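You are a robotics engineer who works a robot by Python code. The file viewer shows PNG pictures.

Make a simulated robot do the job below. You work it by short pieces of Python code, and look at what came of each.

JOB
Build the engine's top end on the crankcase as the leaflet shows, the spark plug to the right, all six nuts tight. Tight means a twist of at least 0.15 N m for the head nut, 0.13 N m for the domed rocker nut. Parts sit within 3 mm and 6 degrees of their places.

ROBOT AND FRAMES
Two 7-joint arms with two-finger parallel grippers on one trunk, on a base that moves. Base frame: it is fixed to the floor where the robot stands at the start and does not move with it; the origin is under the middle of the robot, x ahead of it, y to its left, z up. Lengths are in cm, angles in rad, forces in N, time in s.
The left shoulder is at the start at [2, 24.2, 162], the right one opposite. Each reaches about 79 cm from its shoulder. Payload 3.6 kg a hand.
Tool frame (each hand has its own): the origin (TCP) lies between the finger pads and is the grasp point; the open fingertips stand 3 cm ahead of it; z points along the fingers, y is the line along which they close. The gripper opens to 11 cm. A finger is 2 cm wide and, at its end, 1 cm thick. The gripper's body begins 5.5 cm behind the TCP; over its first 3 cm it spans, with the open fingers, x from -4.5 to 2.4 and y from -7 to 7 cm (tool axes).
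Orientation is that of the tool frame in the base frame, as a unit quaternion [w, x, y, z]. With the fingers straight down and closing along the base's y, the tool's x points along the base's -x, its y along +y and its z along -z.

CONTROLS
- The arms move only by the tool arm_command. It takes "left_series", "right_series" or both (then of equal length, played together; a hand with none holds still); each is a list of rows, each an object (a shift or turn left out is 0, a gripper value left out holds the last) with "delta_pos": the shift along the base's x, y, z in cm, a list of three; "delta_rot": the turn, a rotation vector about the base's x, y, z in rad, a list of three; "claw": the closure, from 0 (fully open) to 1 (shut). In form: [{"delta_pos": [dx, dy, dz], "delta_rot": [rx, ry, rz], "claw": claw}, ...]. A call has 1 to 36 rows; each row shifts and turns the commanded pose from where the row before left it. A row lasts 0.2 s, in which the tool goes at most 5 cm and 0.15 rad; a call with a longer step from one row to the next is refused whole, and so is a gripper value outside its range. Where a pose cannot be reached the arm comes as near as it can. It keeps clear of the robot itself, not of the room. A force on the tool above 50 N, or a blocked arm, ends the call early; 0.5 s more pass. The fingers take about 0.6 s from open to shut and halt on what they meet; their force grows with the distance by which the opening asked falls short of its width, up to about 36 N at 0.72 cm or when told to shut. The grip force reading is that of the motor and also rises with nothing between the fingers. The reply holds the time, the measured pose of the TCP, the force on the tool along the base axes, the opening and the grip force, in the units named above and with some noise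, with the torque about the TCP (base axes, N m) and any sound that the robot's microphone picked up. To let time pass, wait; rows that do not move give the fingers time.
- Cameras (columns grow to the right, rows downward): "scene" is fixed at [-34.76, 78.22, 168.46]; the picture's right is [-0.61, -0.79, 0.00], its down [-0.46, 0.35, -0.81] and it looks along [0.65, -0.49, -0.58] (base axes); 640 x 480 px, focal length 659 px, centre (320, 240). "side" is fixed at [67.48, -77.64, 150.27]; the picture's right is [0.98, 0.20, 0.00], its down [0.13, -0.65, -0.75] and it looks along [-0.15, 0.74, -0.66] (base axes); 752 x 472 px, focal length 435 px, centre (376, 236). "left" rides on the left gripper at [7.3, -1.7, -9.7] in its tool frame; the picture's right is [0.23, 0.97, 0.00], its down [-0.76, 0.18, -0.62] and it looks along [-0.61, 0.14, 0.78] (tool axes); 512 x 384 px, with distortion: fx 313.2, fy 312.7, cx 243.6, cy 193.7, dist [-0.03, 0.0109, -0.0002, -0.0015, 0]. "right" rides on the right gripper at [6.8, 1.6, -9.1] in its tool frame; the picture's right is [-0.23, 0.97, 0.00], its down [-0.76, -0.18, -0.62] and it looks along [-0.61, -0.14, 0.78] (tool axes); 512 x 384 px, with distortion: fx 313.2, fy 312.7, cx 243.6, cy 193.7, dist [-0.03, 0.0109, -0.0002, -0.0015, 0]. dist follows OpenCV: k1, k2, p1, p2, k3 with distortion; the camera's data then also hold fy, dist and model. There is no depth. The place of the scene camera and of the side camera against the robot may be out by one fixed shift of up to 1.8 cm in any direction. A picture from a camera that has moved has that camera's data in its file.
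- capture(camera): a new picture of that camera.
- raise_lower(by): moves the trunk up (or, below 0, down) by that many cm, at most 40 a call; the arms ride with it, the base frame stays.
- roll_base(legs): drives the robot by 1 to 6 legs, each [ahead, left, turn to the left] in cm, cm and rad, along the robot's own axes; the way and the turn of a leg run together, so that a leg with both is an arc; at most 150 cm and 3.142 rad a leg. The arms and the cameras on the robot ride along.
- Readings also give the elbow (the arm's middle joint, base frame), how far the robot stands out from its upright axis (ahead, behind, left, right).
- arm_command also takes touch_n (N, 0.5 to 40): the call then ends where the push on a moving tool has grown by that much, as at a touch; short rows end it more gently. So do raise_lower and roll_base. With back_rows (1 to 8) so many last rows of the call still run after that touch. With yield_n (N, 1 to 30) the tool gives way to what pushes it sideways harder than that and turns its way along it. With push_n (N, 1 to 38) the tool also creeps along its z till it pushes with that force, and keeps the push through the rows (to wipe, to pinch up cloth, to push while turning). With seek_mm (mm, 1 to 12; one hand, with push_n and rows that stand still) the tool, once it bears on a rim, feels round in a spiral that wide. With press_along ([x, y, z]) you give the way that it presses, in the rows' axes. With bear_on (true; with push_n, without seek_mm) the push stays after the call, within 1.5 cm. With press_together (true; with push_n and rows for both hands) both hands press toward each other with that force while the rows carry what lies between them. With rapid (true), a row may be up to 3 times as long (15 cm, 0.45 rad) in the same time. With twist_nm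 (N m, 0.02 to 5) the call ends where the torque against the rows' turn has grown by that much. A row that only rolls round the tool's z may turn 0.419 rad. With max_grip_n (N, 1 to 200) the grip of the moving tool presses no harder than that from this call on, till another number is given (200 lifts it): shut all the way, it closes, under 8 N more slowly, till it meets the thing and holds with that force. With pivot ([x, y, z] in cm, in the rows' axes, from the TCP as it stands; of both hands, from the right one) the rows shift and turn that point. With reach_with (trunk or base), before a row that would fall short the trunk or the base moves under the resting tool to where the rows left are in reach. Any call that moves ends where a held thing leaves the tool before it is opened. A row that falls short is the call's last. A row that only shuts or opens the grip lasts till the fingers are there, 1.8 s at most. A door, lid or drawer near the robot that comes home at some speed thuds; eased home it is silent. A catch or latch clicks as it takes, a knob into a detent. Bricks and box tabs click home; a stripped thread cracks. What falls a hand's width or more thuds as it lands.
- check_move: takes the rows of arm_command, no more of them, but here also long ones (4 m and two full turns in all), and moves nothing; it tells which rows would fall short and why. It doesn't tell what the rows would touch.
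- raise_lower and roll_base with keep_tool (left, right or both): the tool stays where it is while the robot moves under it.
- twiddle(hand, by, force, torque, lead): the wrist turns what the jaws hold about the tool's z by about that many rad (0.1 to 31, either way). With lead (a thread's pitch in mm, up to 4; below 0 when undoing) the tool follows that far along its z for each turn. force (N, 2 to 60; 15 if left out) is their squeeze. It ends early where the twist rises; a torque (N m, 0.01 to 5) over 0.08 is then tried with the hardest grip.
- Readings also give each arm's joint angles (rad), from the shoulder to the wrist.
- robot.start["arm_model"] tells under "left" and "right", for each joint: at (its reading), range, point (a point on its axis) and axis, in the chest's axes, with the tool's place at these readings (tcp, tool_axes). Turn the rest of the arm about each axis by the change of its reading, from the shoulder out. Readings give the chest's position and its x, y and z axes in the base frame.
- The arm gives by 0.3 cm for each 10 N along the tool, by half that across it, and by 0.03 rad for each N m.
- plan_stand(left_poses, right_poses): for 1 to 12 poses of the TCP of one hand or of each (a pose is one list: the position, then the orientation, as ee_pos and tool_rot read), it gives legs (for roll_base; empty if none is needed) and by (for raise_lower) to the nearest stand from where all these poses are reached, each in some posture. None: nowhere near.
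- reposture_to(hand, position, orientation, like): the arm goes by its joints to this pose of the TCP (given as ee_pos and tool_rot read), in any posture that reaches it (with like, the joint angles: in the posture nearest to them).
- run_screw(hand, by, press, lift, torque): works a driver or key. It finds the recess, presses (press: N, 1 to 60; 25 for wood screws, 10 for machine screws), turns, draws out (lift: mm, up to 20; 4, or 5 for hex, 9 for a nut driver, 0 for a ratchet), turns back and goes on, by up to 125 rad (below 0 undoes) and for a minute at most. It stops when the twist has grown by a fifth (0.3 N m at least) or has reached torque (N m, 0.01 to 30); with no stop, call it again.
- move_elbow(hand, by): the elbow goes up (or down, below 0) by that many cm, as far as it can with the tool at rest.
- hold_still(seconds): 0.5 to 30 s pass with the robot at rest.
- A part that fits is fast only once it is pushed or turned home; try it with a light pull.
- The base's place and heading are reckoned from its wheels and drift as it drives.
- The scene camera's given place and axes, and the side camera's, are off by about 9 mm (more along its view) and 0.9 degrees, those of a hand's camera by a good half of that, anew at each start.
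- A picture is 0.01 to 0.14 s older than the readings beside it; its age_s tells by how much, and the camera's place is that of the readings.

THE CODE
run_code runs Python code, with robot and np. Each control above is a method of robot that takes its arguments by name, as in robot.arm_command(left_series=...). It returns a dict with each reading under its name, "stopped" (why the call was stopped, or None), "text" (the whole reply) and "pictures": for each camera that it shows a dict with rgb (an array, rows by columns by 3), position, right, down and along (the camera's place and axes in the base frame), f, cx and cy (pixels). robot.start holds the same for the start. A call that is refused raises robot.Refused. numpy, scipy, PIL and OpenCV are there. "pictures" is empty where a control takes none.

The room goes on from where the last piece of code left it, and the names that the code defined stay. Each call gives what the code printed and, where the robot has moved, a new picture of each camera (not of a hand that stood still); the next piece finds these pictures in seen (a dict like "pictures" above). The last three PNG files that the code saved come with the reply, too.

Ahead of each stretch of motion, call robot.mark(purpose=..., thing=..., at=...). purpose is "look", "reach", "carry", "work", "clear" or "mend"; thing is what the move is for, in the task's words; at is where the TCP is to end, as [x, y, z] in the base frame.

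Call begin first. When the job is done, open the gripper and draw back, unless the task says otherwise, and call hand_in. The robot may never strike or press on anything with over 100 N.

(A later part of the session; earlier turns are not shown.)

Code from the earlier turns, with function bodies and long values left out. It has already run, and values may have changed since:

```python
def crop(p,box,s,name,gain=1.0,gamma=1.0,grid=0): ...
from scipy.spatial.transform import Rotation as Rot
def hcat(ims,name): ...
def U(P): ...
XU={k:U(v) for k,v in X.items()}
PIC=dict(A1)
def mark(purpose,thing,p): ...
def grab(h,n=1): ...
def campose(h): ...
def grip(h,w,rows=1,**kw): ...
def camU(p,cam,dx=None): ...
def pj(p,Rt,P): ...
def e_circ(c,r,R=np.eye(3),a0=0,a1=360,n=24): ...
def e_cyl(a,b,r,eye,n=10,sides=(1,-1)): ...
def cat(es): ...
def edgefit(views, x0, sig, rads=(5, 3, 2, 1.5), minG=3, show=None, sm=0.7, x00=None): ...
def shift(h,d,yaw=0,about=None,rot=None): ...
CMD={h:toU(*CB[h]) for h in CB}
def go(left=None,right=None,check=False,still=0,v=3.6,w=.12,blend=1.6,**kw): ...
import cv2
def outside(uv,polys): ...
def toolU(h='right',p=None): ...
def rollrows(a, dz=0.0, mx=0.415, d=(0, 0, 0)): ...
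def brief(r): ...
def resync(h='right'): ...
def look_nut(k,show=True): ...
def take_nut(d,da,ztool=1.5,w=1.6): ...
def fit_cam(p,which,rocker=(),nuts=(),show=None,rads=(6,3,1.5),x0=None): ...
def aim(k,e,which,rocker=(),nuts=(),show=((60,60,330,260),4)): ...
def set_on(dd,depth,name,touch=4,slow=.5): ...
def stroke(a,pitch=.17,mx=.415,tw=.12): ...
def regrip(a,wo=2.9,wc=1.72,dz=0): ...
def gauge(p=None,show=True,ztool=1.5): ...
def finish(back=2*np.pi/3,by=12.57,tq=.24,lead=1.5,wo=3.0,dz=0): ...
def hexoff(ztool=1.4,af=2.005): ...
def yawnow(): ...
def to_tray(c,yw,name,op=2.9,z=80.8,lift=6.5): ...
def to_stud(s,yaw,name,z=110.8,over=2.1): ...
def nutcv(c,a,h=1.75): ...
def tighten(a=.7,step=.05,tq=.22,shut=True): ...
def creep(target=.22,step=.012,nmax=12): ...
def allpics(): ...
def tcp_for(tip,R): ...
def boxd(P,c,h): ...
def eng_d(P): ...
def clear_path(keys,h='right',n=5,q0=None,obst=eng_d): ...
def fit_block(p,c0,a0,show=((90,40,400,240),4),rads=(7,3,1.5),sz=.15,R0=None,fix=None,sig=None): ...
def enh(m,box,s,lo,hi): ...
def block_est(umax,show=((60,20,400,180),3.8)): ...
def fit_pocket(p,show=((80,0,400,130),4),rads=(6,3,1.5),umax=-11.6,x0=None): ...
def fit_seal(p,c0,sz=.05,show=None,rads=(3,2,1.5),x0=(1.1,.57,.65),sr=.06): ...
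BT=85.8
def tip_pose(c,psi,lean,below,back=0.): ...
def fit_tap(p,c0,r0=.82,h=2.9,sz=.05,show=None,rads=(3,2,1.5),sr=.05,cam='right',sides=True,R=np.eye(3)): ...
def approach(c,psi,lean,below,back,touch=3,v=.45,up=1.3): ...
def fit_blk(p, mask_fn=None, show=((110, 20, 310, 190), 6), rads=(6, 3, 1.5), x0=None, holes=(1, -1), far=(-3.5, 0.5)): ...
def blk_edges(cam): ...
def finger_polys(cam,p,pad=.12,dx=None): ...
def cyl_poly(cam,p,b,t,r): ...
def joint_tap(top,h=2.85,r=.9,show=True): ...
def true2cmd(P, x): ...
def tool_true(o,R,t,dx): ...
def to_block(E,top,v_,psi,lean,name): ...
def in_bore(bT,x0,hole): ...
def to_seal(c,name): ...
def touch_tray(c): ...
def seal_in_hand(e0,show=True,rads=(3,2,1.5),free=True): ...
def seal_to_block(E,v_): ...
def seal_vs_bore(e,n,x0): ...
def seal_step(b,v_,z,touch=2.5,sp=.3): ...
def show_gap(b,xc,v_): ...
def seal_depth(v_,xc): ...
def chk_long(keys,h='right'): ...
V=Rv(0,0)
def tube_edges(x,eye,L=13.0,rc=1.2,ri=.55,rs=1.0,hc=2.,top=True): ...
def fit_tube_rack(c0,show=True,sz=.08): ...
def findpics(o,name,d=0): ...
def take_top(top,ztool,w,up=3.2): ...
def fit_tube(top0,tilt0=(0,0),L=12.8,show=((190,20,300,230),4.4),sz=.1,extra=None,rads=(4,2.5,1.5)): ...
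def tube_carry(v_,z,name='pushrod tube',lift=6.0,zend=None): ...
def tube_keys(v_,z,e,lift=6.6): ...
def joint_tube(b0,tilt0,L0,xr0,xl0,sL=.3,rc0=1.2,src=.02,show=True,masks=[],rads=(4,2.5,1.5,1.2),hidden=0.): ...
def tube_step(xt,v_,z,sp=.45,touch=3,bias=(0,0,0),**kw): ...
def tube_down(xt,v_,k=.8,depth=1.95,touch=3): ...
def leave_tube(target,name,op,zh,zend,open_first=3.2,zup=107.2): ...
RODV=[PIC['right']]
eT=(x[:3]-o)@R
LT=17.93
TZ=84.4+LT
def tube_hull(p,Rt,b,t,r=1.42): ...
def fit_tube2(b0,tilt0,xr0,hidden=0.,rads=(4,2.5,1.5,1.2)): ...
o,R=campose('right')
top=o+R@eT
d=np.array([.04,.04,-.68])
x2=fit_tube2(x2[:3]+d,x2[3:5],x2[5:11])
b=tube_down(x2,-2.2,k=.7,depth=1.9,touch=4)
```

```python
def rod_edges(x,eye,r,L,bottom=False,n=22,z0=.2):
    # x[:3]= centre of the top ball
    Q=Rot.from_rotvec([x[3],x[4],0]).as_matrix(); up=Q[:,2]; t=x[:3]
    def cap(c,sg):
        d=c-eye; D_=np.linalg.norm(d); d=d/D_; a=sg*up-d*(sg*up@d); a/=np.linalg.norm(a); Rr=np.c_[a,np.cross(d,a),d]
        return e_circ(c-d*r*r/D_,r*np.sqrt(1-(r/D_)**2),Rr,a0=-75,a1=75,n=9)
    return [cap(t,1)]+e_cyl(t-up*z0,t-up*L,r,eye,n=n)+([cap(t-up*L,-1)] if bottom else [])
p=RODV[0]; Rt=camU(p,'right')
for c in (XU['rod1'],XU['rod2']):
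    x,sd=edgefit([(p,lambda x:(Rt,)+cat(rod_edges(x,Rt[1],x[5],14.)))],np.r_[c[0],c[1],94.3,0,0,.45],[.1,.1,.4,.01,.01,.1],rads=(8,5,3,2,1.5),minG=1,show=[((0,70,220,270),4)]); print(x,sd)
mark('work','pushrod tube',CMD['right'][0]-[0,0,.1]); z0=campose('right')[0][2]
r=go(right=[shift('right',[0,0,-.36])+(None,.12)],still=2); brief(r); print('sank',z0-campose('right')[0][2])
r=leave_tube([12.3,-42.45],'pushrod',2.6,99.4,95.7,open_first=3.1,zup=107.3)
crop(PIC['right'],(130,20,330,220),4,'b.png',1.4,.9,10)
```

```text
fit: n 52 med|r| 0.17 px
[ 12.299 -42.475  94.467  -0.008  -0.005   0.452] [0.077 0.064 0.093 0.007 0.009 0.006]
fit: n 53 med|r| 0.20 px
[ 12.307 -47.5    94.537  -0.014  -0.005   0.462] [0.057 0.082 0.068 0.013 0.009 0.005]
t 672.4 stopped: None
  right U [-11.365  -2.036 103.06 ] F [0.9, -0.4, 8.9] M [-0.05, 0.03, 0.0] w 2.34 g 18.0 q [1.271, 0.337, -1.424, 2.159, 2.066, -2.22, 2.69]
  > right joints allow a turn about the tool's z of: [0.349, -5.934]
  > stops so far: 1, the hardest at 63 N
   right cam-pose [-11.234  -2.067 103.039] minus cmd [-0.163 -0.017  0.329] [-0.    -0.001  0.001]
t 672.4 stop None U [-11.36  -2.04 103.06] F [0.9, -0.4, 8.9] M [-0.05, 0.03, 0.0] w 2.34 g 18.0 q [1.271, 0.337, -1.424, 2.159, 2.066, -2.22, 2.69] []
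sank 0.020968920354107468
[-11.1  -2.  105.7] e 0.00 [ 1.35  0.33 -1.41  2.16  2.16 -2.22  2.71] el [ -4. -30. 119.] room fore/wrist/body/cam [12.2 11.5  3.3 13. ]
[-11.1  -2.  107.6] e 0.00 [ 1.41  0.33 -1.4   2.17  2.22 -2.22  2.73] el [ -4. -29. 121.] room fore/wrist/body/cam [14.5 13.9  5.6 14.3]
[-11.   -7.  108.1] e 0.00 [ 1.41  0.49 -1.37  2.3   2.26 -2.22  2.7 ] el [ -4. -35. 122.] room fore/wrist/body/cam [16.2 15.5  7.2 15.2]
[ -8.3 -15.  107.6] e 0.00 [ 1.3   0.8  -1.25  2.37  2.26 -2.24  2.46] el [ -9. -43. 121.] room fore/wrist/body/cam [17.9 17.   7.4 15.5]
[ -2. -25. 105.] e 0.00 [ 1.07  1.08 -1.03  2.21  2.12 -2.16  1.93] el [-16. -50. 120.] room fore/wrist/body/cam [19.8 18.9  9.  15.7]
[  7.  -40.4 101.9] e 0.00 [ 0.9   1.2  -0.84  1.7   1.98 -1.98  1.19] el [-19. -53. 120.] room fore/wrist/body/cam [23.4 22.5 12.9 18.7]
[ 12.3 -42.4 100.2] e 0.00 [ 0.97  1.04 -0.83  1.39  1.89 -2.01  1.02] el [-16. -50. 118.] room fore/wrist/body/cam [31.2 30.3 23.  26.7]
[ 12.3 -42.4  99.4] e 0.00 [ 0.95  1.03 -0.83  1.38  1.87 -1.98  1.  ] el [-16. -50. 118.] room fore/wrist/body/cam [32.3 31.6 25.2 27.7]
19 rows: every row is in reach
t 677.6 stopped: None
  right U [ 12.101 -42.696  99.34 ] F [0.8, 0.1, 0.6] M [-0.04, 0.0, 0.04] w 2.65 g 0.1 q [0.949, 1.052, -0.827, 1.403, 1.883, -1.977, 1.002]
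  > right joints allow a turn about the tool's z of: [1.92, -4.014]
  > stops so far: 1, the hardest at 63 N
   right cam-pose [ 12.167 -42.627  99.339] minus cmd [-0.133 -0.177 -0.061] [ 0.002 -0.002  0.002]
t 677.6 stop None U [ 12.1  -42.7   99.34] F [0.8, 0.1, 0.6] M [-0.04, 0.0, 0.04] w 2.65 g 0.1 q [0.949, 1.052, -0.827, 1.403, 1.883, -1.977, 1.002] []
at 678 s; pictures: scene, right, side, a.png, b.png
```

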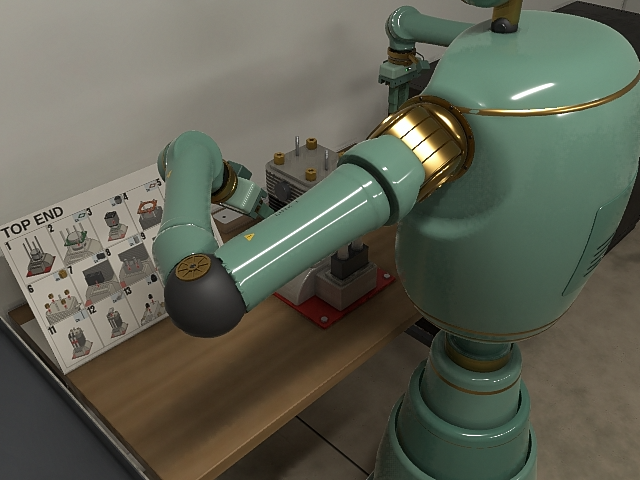

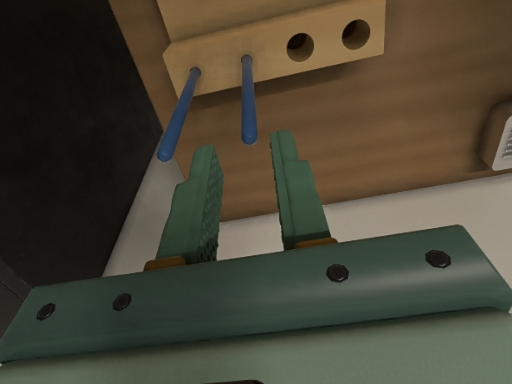

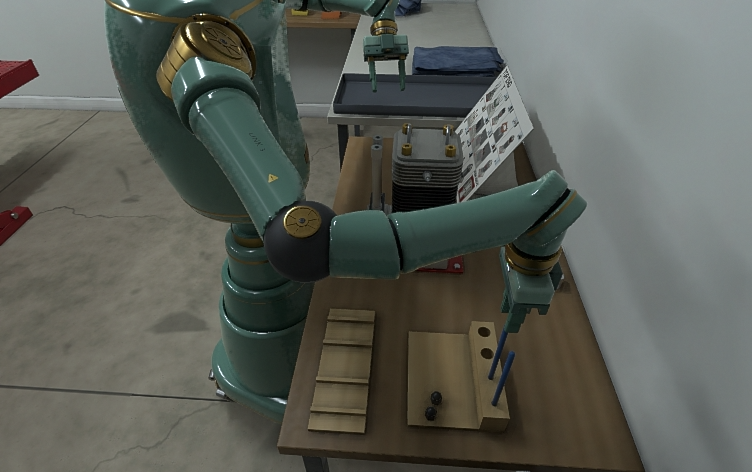

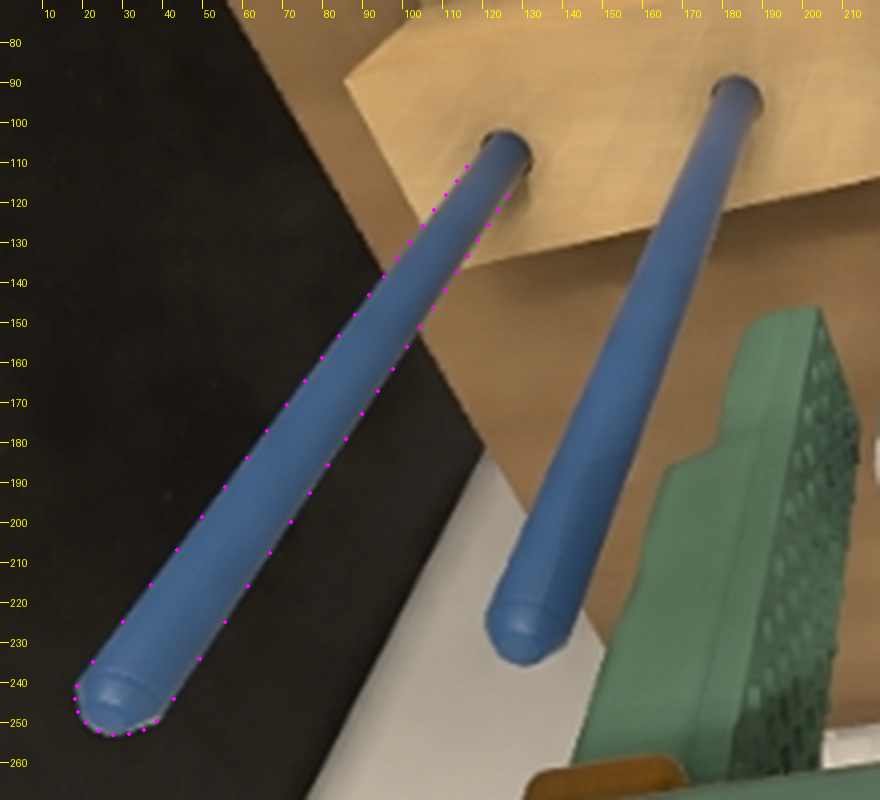

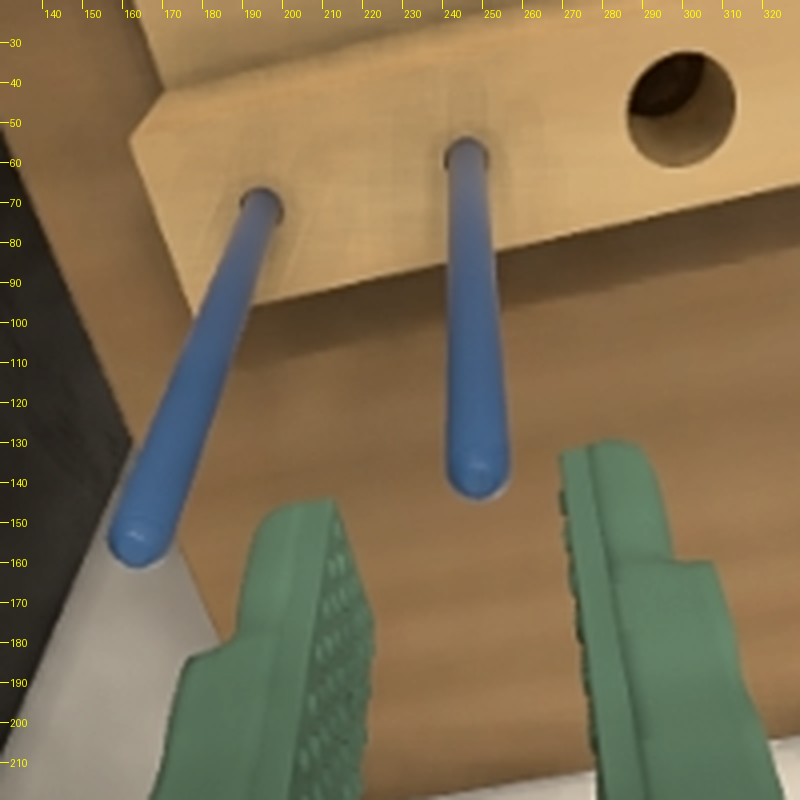

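```python
def fit_rod(t0,tilt0=(0,0),L=14.,sz=.05,show=((200,30,300,200),5),bottom=False,rads=(5,3,2,1.5),st=.01,sL=1e-3):
    p=PIC['right']; Rt=camU(p,'right'); fp=finger_polys('right',p,.04)
    full=lambda x:cat(rod_edges(x,Rt[1],.452,x[5],bottom,n=30))
    x0=np.r_[t0,tilt0,L]; uv=pj(p,Rt,full(x0)[0]); m=outside(uv,fp)
    x,sd=edgefit([(p,lambda x:(Rt,)+tuple(a[m] for a in full(x)))],x0,[.3,.3,sz,st,st,sL],rads=rads,minG=1,show=[show] if show else None)
    o,R=campose('right'); print('ball',x[:3],'in tool',(x[:3]-o)@R,'tilt',x[3:5],'L',x[5],'sd',sd); return x
xr=fit_rod([12.3,-42.47,94.4])
r=take_top(xr[:3],1.3,0,up=2.6)
xr=fit_rod(xr[:3],xr[3:5])
```

```text
fit: n 69 med|r| 0.12 px
ball [ 12.173 -42.391  94.379] in tool [0.002 0.227 4.961] tilt [-0.006 -0.015] L 13.999999999952646 sd [0.033 0.008 0.054 0.002 0.01  0.001]
move [ 0.004  0.233 -3.661]
t 679.5 stopped: None
  right U [ 12.168 -42.342  95.69 ] F [-0.1, 0.1, 0.1] M [0.01, 0.03, -0.01] w 2.65 g 0.1 q [0.86, 0.997, -0.78, 1.351, 1.78, -1.902, 0.935]
  > right joints allow a turn about the tool's z of: [2.094, -3.84]
  > stops so far: 1, the hardest at 63 N
   right cam-pose [ 12.18  -42.435  95.796] minus cmd [-0.124 -0.219  0.056] [ 0.002 -0.003  0.001]
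fit: n 69 med|r| 0.11 px
ball [ 12.154 -42.437  94.376] in tool [ 0.03  -0.005  1.419] tilt [-0.007 -0.021] L 14.0000000000187 sd [0.035 0.009 0.045 0.002 0.008 0.001]
at 680 s; pictures: scene, right, side, a.png
```

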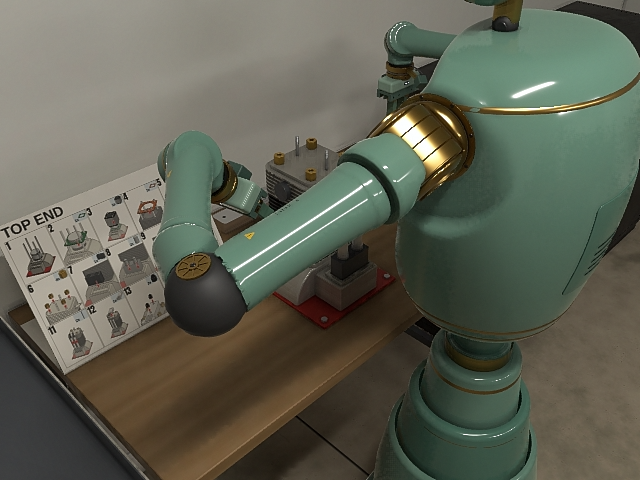

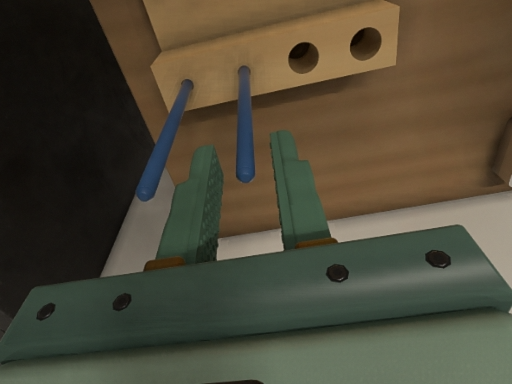

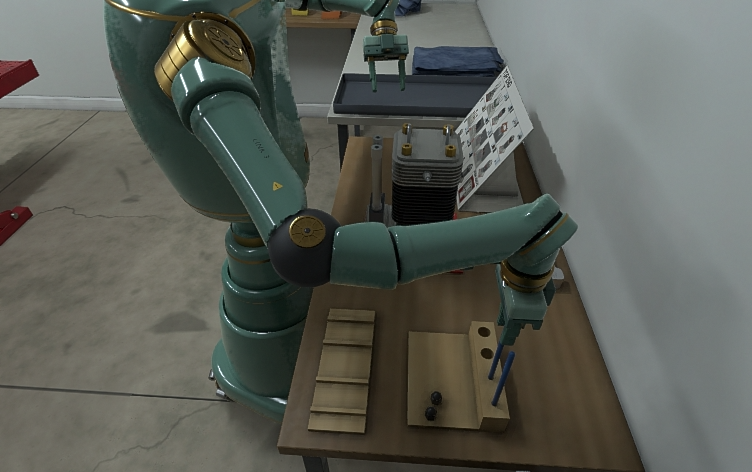

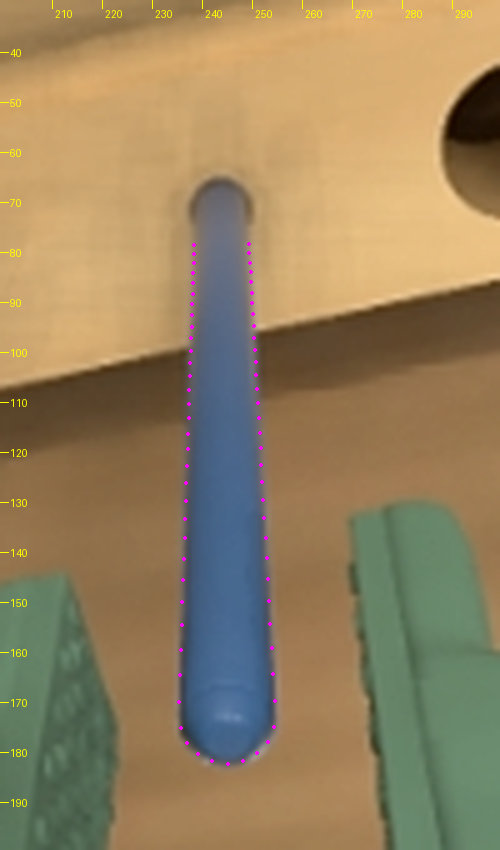

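```python
r=grip('right',.55,rows=2); brief(r); grab('right',10)
xr=fit_rod(xr[:3],xr[3:5],show=None); o,R=campose('right'); eR=(xr[:3]-o)@R
def rod_keys(v_,z,lift=6.5):
    p0,R0=CMD['right']; hp=np.array([-11.1,v_,z])
    return [(p0+[0,0,lift*.45],R0,None,1.4),(p0+[0,0,lift],R0,None,2.),([8,p0[1]*.7-6,z-14],V),([-2,-23.5,z-4],V),([-8.8,-14,z+.3],V),([-11.1,v_-5,z+.8],V,None,2.6),(hp,V,None,1.6)]
keys=rod_keys(2.25,124.9); clear_path(keys); r=go(right=keys,check=True)
p0,R0=CMD['right']; chk_long(keys+[([-11.1,2.25,z],V) for z in (120,115,110,106)])
```

```text
t 680.3 stopped: None
  right U [ 12.147 -42.349  95.78 ] F [-0.8, -0.1, 0.1] M [-0.01, -0.05, 0.01] w 0.84 g 11.7 q [0.86, 0.998, -0.78, 1.353, 1.782, -1.902, 0.935]
  > right joints allow a turn about the tool's z of: [2.094, -3.84]
  > stops so far: 1, the hardest at 63 N
   right cam-pose [ 12.024 -42.369  95.832] minus cmd [-0.28  -0.152  0.093] [ 0.004 -0.003  0.001]
t 680.3 stop None U [ 12.15 -42.35  95.78] F [-0.8, -0.1, 0.1] M [-0.01, -0.05, 0.01] w 0.84 g 11.7 q [0.86, 0.998, -0.78, 1.353, 1.782, -1.902, 0.935] []
fit: n 48 med|r| 0.12 px
ball [ 12.029 -42.36   94.371] in tool [-0.001  0.004  1.46 ] tilt [-0.004 -0.026] L 14.000000000030708 sd [0.038 0.014 0.048 0.002 0.008 0.001]
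[ 12.3 -42.2  98.7] e 0.00 [ 0.92  1.02 -0.79  1.38  1.85 -1.99  1.  ] el [-16. -49. 117.] room fore/wrist/body/cam [30.7 30.  24.6 26.7]
[ 12.3 -42.2 102.2] e 0.00 [ 0.99  1.04 -0.8   1.42  1.94 -2.09  1.07] el [-16. -50. 119.] room fore/wrist/body/cam [32.1 31.4 25.  27.5]
[  8.  -35.6 110.9] e 0.00 [ 1.22  1.12 -0.95  1.75  2.28 -2.32  1.54] el [-15. -51. 123.] room fore/wrist/body/cam [33.3 32.5 23.3 27.2]
[ -2.  -23.5 120.9] e 0.00 [ 1.72  1.03 -1.23  2.13  2.76 -2.42  2.21] el [-12. -49. 130.] room fore/wrist/body/cam [33.7 32.8 22.8 27.2]
[ -8.8 -14.  125.2] e 0.00 [ 2.24  0.76 -1.61  2.2   2.78 -1.98  2.23] el [-11. -43. 141.] room fore/wrist/body/cam [35.  34.1 24.2 28.7]
[-11.1  -2.8 125.7] e 0.00 [ 2.24  0.38 -1.58  2.02  2.74 -1.85  2.35] el [ -8. -32. 144.] room fore/wrist/body/cam [33.8 32.9 24.  29.3]
[-11.1   2.2 124.9] e 0.00 [ 2.21  0.22 -1.59  1.89  2.7  -1.82  2.36] el [ -7. -26. 144.] room fore/wrist/body/cam [32.9 32.1 23.7 29. ]
25 rows: every row is in reach
every row is in reach
at 680 s; pictures: scene, right, side
```

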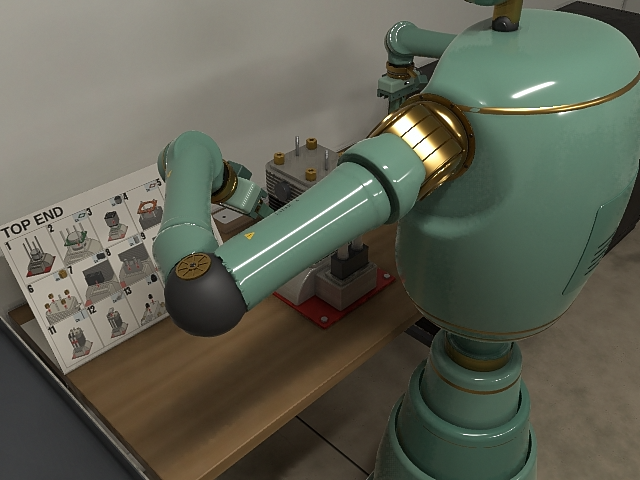

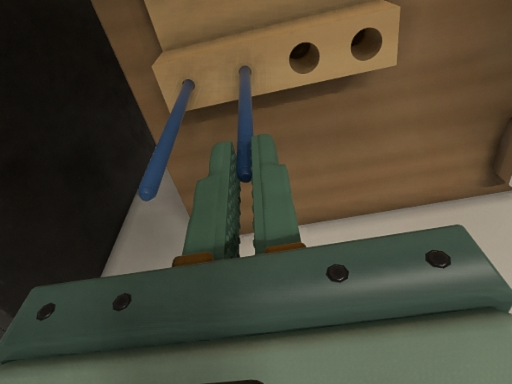

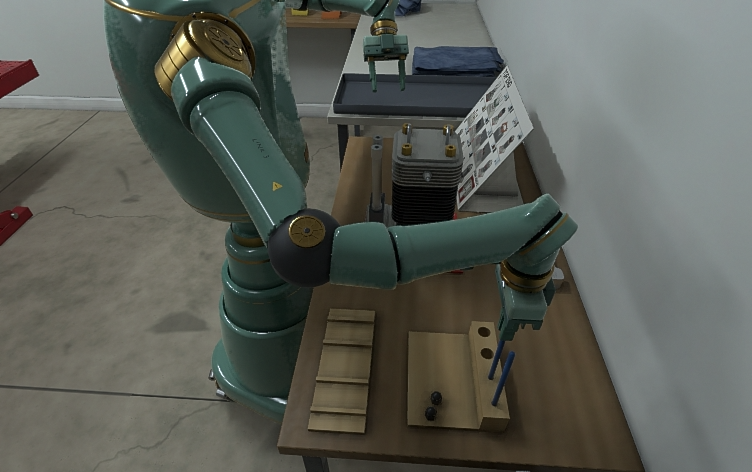

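```python
mark('carry','pushrod',[-11.2,2.2,105.8]); r=go(right=keys,still=3,v=3.2); grab('right',16); grab('left',16); grab('side',8); brief(r); print(U(r['right_elbow']))
hcat([crop(PIC['right'],(170,0,320,200),5,None,1.6,.85,10),crop(PIC['left'],(120,120,220,240),7.5,None,1.6,.9,10)],'a.png')
```

```text
t 686.4 stopped: None
  right U [-11.23    2.244 124.83 ] F [0.4, 0.3, -1.0] M [0.0, 0.01, -0.01] w 0.84 g 11.3 q [2.042, 0.208, -1.419, 1.904, 2.686, -2.026, 2.555]
  > right joints allow a turn about the tool's z of: [1.047, -5.934]
  > stops so far: 1, the hardest at 63 N
   right cam-pose [-11.213   2.282 124.793] minus cmd [-0.113  0.032 -0.107] [ 0.005 -0.003 -0.   ]
t 686.4 stop None U [-11.23   2.24 124.83] F [0.4, 0.3, -1.0] M [0.0, 0.01, -0.01] w 0.84 g 11.3 q [2.042, 0.208, -1.419, 1.904, 2.686, -2.026, 2.555] []
[ -5.28  -25.893 140.23 ]
at 686 s; pictures: scene, right, side, a.png
```

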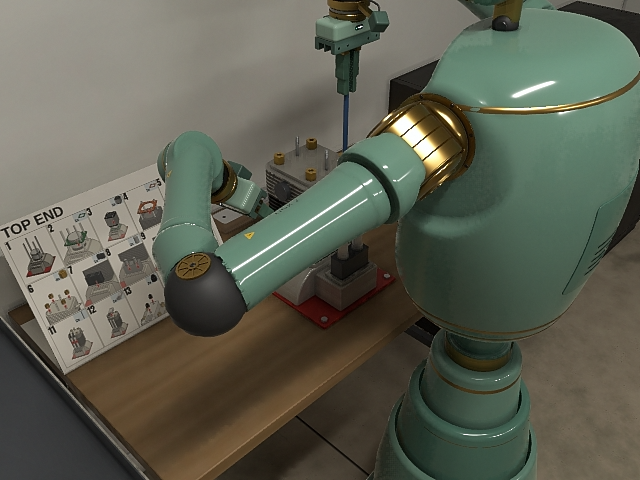

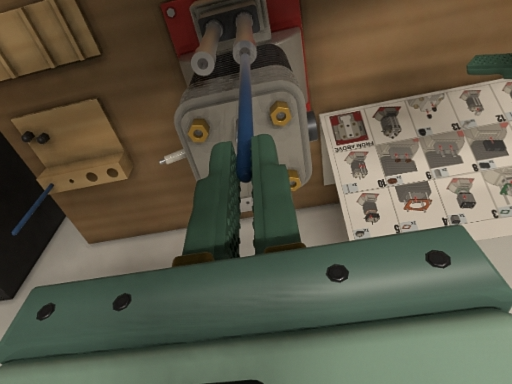

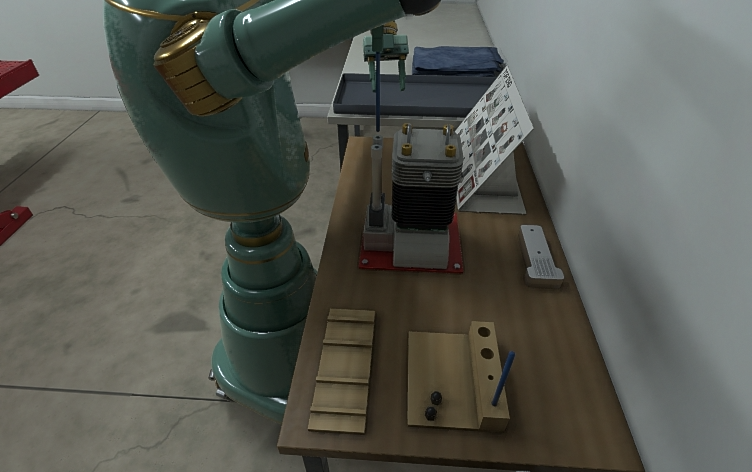

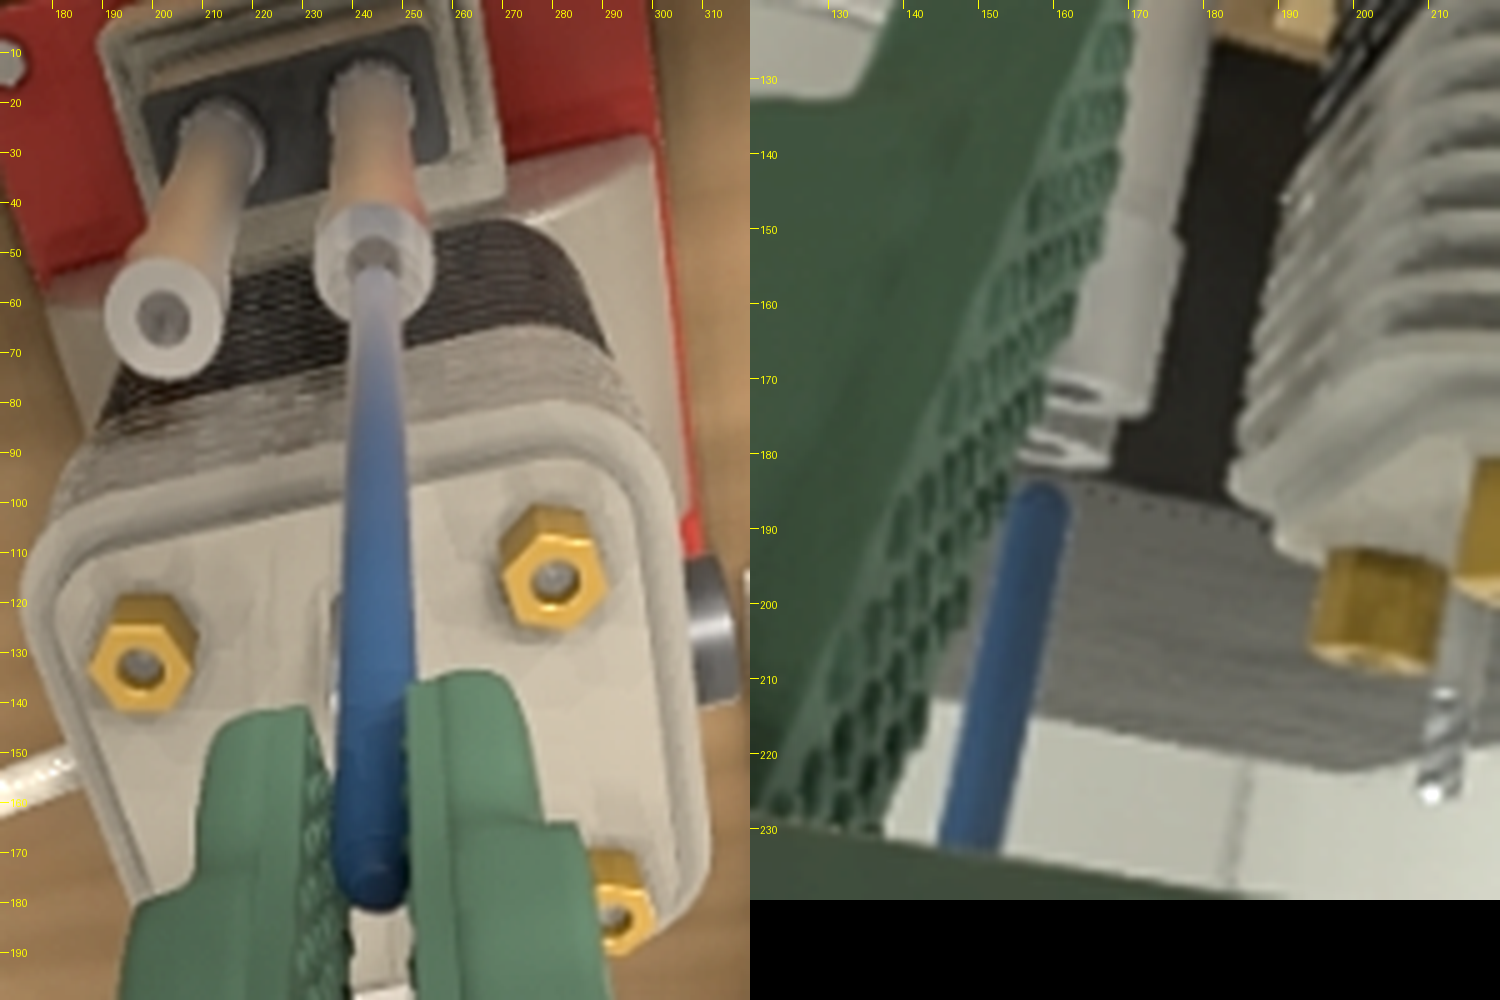

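```python
LFING=[[(120,104),(150,102),(172,105),(172,125),(166,152),(161,170),(155,183),(139,232),(100,232)],[(0,226),(140,231),(260,246),(512,280),(512,384),(0,384)]]
def joint_rod(b0,tilt0,L0,xr0,xl0,sL=.3,v_=2.2,rads=(4,2.5,1.5,1.2),inside=False):
    r=.452; views=[]
    def rod(x,eye,cam):
        Q=Rot.from_rotvec([x[3],x[4],0]).as_matrix(); up=Q[:,2]; t=x[:3]+up*x[5]; es=rod_edges(np.r_[t,x[3:5]],eye,r,x[5],True,n=40 if cam=='right' else 60)
        P,T=cat(es if cam=='right' else es[1:]); return P,T
    def refs(cam,eye):
        c1,c2=np.array([-11.2,2.2,TZ]),np.array([-11.2,-2.2,TZ])
        if cam=='right':
            PB,TB=blk_edges('right'); k=(PB[:,2]>85)&((abs(PB[:,1])>4.1)|(PB[:,0]<-12.9))
            return cat([e_circ(c,r_,n=n) for c in (c1,c2) for r_,n in ((1.2,28),(.556,12))]+[(PB[k],TB[k])])
        PB,TB=blk_edges('left'); k=(PB[:,1]>3.6)|((abs(PB[:,0]+11.2)>1.7)&(PB[:,1]>0))
        return cat(e_cyl(c1-[0,0,.3],c1-[0,0,2.3],1.2,eye,n=8)+e_cyl(c1-[0,0,3.6],c1-[0,0,13],1.005,eye,n=14)+[e_circ(c1,1.2,a0=-120,a1=-40,n=8),e_circ(c2,1.2,a0=-120,a1=-40,n=8),(PB[k],TB[k])])
    x0=np.r_[b0,tilt0,L0,xr0,xl0]
    for j,cam in enumerate(('right','left')):
        p=PIC[cam]; Rt0=camU(p,cam,x0[6+6*j:12+6*j]); fp=finger_polys(cam,p,.04) if cam=='right' else LFING
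        PR,_=rod(x0,Rt0[1],cam); mt=outside(pj(p,Rt0,PR),fp)&(PR[:,2]>TZ+(.6 if inside else -9))
        hull=tube_hull(p,Rt0,np.array(b0)-[0,0,.3],np.array(b0)+[0,0,L0],.58)
        mb=outside(pj(p,Rt0,refs(cam,Rt0[1])[0]),fp+[hull])
        def f(x,p=p,cam=cam,j=j,mb=mb,mt=mt):
            Rt=camU(p,cam,x[6+6*j:12+6*j]); P,T=rod(x,Rt[1],cam); PB,TB=refs(cam,Rt[1]); return Rt,np.r_[PB[mb],P[mt]],np.r_[TB[mb],T[mt]]
        views.append((p,f))
    x,sd=edgefit(views,x0,[.3,.3,.4,.02,.02,sL]+[.2,.2,.2,.003,.003,.005]+[.1,.1,.1,.002,.002,.003],rads=rads,minG=.8,show=[((180,0,300,190),5),((135,130,195,240),8.5)])
    print('bottom ball',x[:3],'tilt',x[3:5],'L',x[5],'sd',sd[:6],'\ncams',x[6:12],x[12:]); return x
o,R=campose('right'); top=o+R@eR
xj=joint_rod(np.array([-11.25,2.2,104.1]),(0,0),19.,np.array([-.03,-.05,-.3,0,-.003,-.007]),np.array([.1,.09,.085,.001,-.003,-.003]),rads=(5,4,2.5,1.5,1.2))
```

```text
fit: n 254 med|r| 0.16 px
bottom ball [-11.169   2.11  103.883] tilt [0.043 0.003] L 19.208982737626066 sd [0.022 0.015 0.035 0.002 0.005 0.144] 
cams [-0.177 -1.433  0.092  0.04  -0.004 -0.004] [ 0.063  0.5    0.029  0.005 -0.003 -0.003]
at 686 s; pictures: a.png
```

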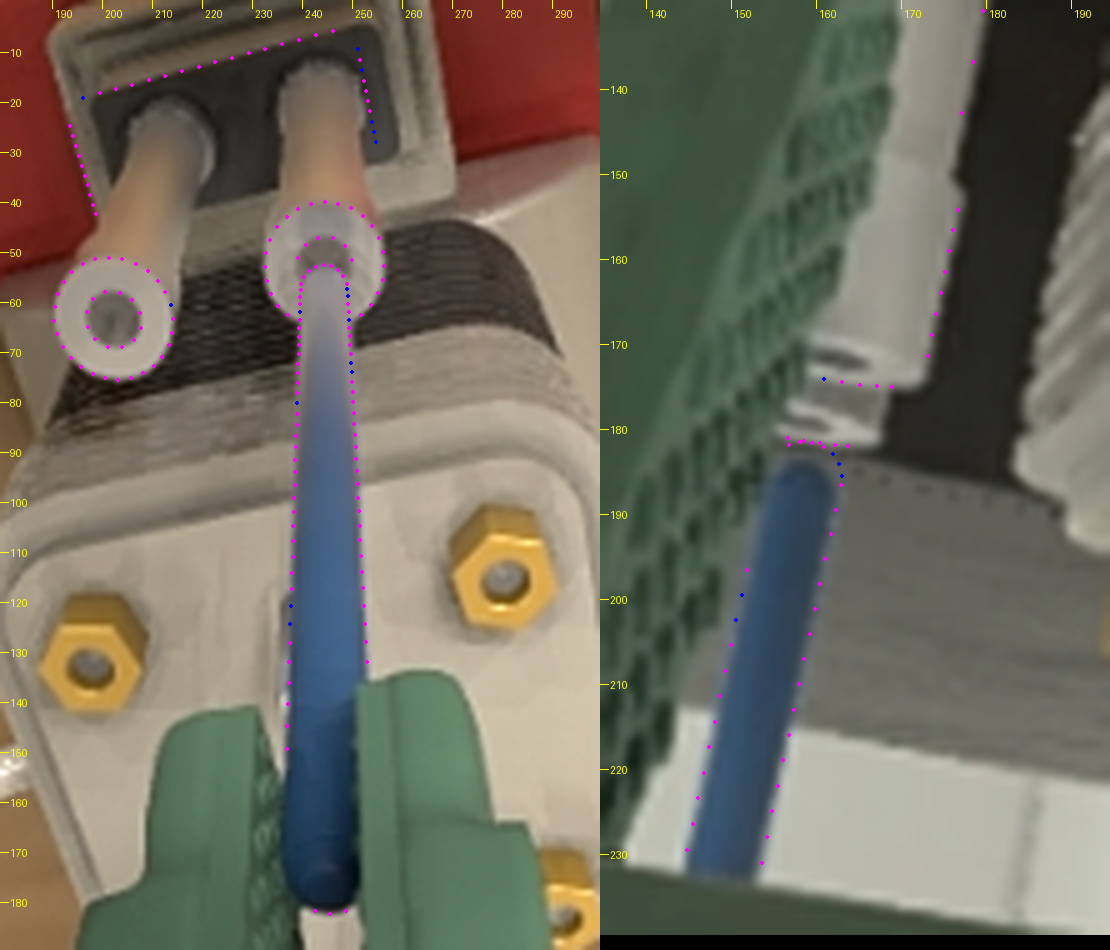

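```python
XL=np.array([.1,.09,.085,.001,-.003,-.003])
Rt=camU(PIC['left'],'left',XL); print(pj(PIC['left'],Rt,np.array([[-11.2,2.2,z] for z in (102.33,103.6,103.8,104.)])))
xj=joint_rod(np.array([-11.25,2.2,104.15]),(0,0),19.,np.array([-.1,-.15,-.2,0,-.003,-.007]),XL,rads=(1.6,1.4,1.2,1.))
```

```text
[[161.935 169.055]
 [159.496 180.436]
 [159.108 182.245]
 [158.72  184.058]]
fit: n 267 med|r| 0.13 px
bottom ball [-11.237   2.201 104.284] tilt [0.004 0.011] L 18.570164148422833 sd [0.017 0.015 0.036 0.002 0.005 0.136] 
cams [-0.079 -0.023 -0.189 -0.001 -0.003 -0.011] [ 0.094  0.256  0.219  0.001 -0.003 -0.004]
at 686 s; pictures: a.png
```

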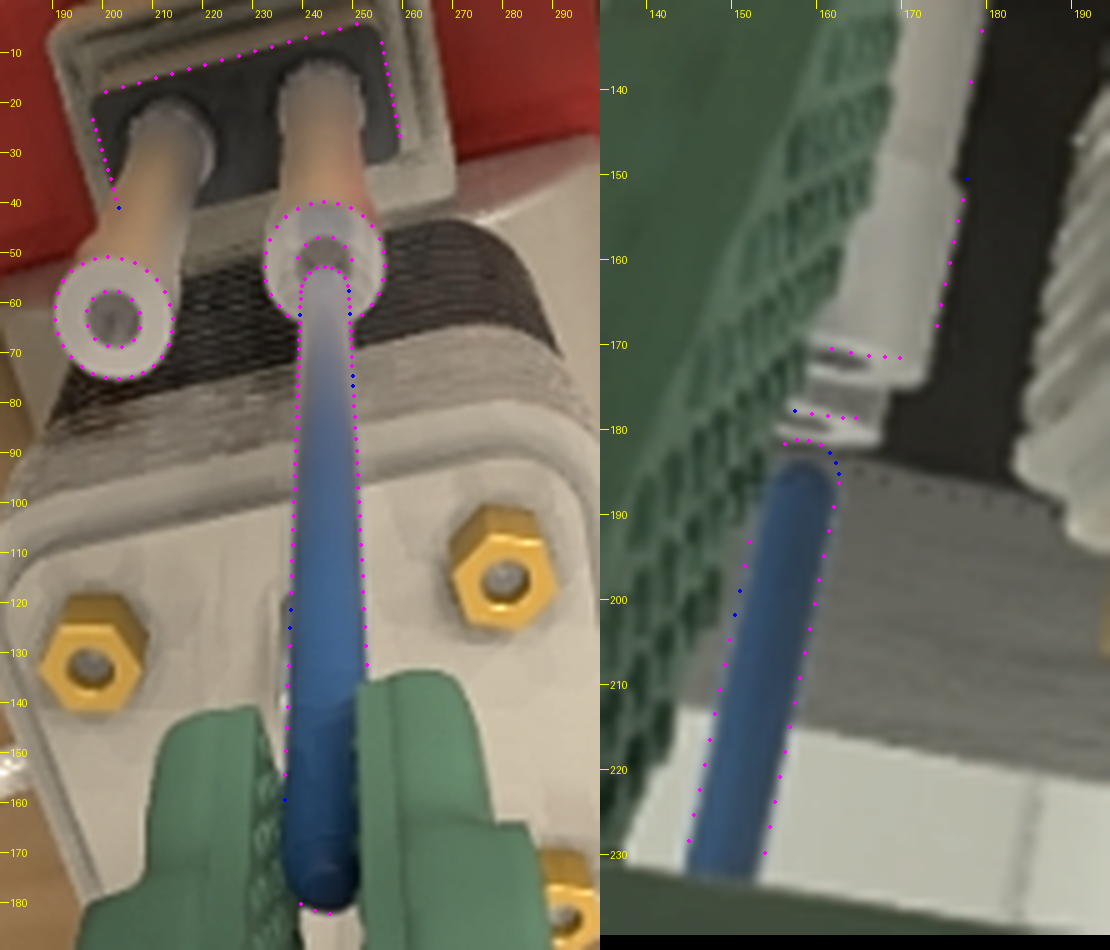

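```python
def rod_down(du,dv,zend=105.95):
    p0,R0=CMD['right']; q=p0+[du,dv,0]
    r=go(right=[(q-[0,0,.8],R0,None,.4),(q-[0,0,2.6],R0,None,.3),([q[0],q[1],zend+1.2],R0,None,1.),([q[0],q[1],zend],R0,None,.4)],blend=.2,touch_n=3.5,still=2); brief(r); grab('right',12); grab('left',12)
    hcat([crop(PIC['right'],(120,60,380,230),4,None,1.6,.85,10),crop(PIC['left'],(130,130,220,220),7.5,None,1.6,.9,10)],'a.png'); return r
r=rod_down(.06,0)
```

```text
t 695.3 stopped: None
  right U [-11.238   2.184 106.05 ] F [-0.1, 0.9, -0.3] M [-0.04, -0.01, 0.05] w 0.84 g 10.8 q [1.602, 0.204, -1.62, 2.046, 2.093, -1.864, 2.569]
  > right joints allow a turn about the tool's z of: [1.571, -6.109]
  > stops so far: 1, the hardest at 63 N
   right cam-pose [-11.198   2.105 105.971] minus cmd [-0.158 -0.145  0.021] [ 0.004 -0.003  0.001]
t 695.3 stop None U [-11.24   2.18 106.05] F [-0.1, 0.9, -0.3] M [-0.04, -0.01, 0.05] w 0.84 g 10.8 q [1.602, 0.204, -1.62, 2.046, 2.093, -1.864, 2.569] []
at 695 s; pictures: scene, right, side, a.png
```

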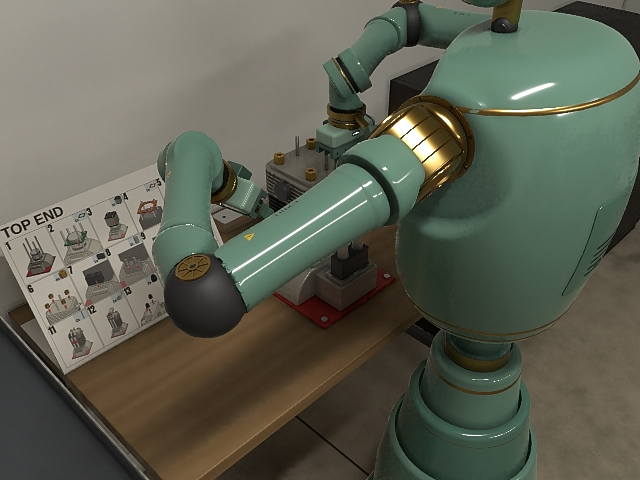

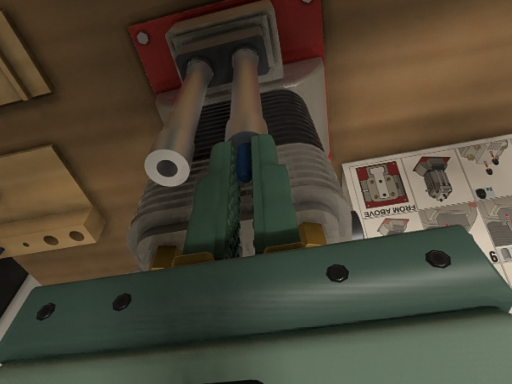

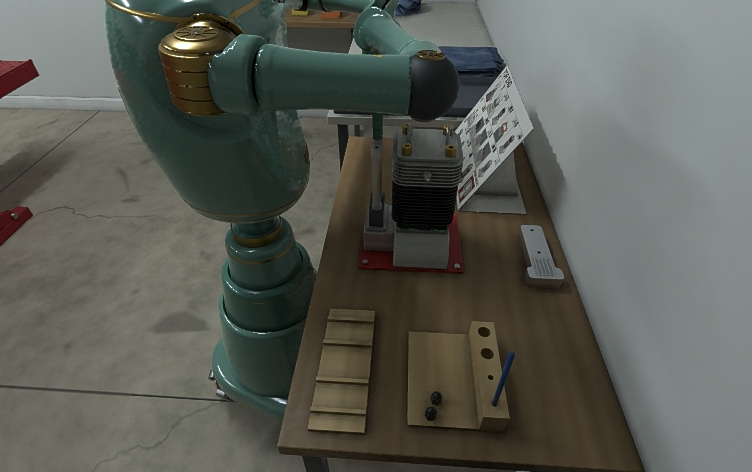

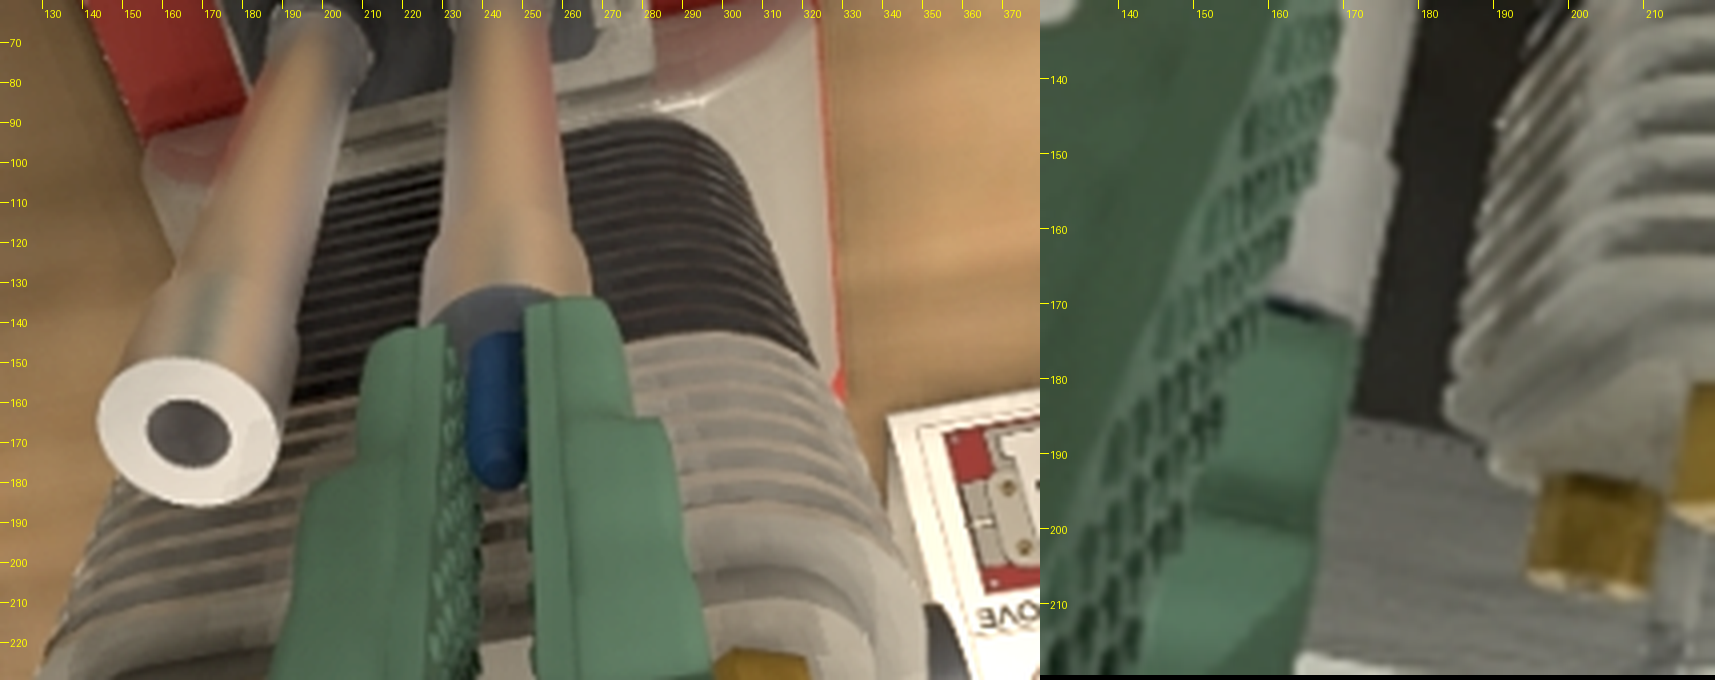

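```python
mark('clear','pushrod',CMD['right'][0]); r=grip('right',2.6,rows=3); brief(r); grab('right',12); grab('left',12)
hcat([crop(PIC['right'],(120,60,380,230),4,None,1.6,.85,10),crop(PIC['left'],(130,130,220,220),7.5,None,1.6,.9,10)],'b.png')
def rod_top_fit(v_,z0=103.):
    p=PIC['right']; Rt=camU(p,'right'); fp=finger_polys('right',p,.04); o,R=campose('right')
    def full(x):
        a=np.degrees(np.arctan2(Rt[1][1]-x[1],Rt[1][0]-x[0]))
        return cat([e_circ(x[:3],1.2,a0=a-110,a1=a+110,n=24),e_circ(x[:3],1.2,a0=a+130,a1=a+230,n=10),rod_edges([x[0],x[1],x[3],0,0],Rt[1],.452,1.)[0]])
    x0=np.array([-11.2,v_,102.62,z0]); m=outside(pj(p,Rt,full(x0)[0]),fp)
    x,sd=edgefit([(p,lambda x:(Rt,)+tuple(a[m] for a in full(x)))],x0,[.3,.3,.15,.5],rads=(4,3,2,1.5),minG=1,show=[((200,110,290,190),9)]); print('tube top',x[:3],'rod top above tube %.2f'%(x[3]+.452-x[2])); return x
x=rod_top_fit(2.2)
```

```text
t 696.3 stopped: None
  right U [-11.205   2.21  106.01 ] F [-0.8, -0.7, 0.1] M [0.0, 0.03, -0.03] w 2.63 g 0.0 q [1.602, 0.204, -1.62, 2.042, 2.093, -1.864, 2.567]
  > right joints allow a turn about the tool's z of: [1.571, -6.109]
  > stops so far: 1, the hardest at 63 N
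   right cam-pose [-11.167   2.131 105.939] minus cmd [-0.127 -0.119 -0.011] [ 0.004 -0.002  0.001]
t 696.3 stop None U [-11.2    2.21 106.01] F [-0.8, -0.7, 0.1] M [0.0, 0.03, -0.03] w 2.63 g 0.0 q [1.602, 0.204, -1.62, 2.042, 2.093, -1.864, 2.567] []
fit: n 40 med|r| 0.16 px
tube top [-11.21    2.206 102.676] rod top above tube 1.13
at 696 s; pictures: scene, right, side, b.png, a.png
```

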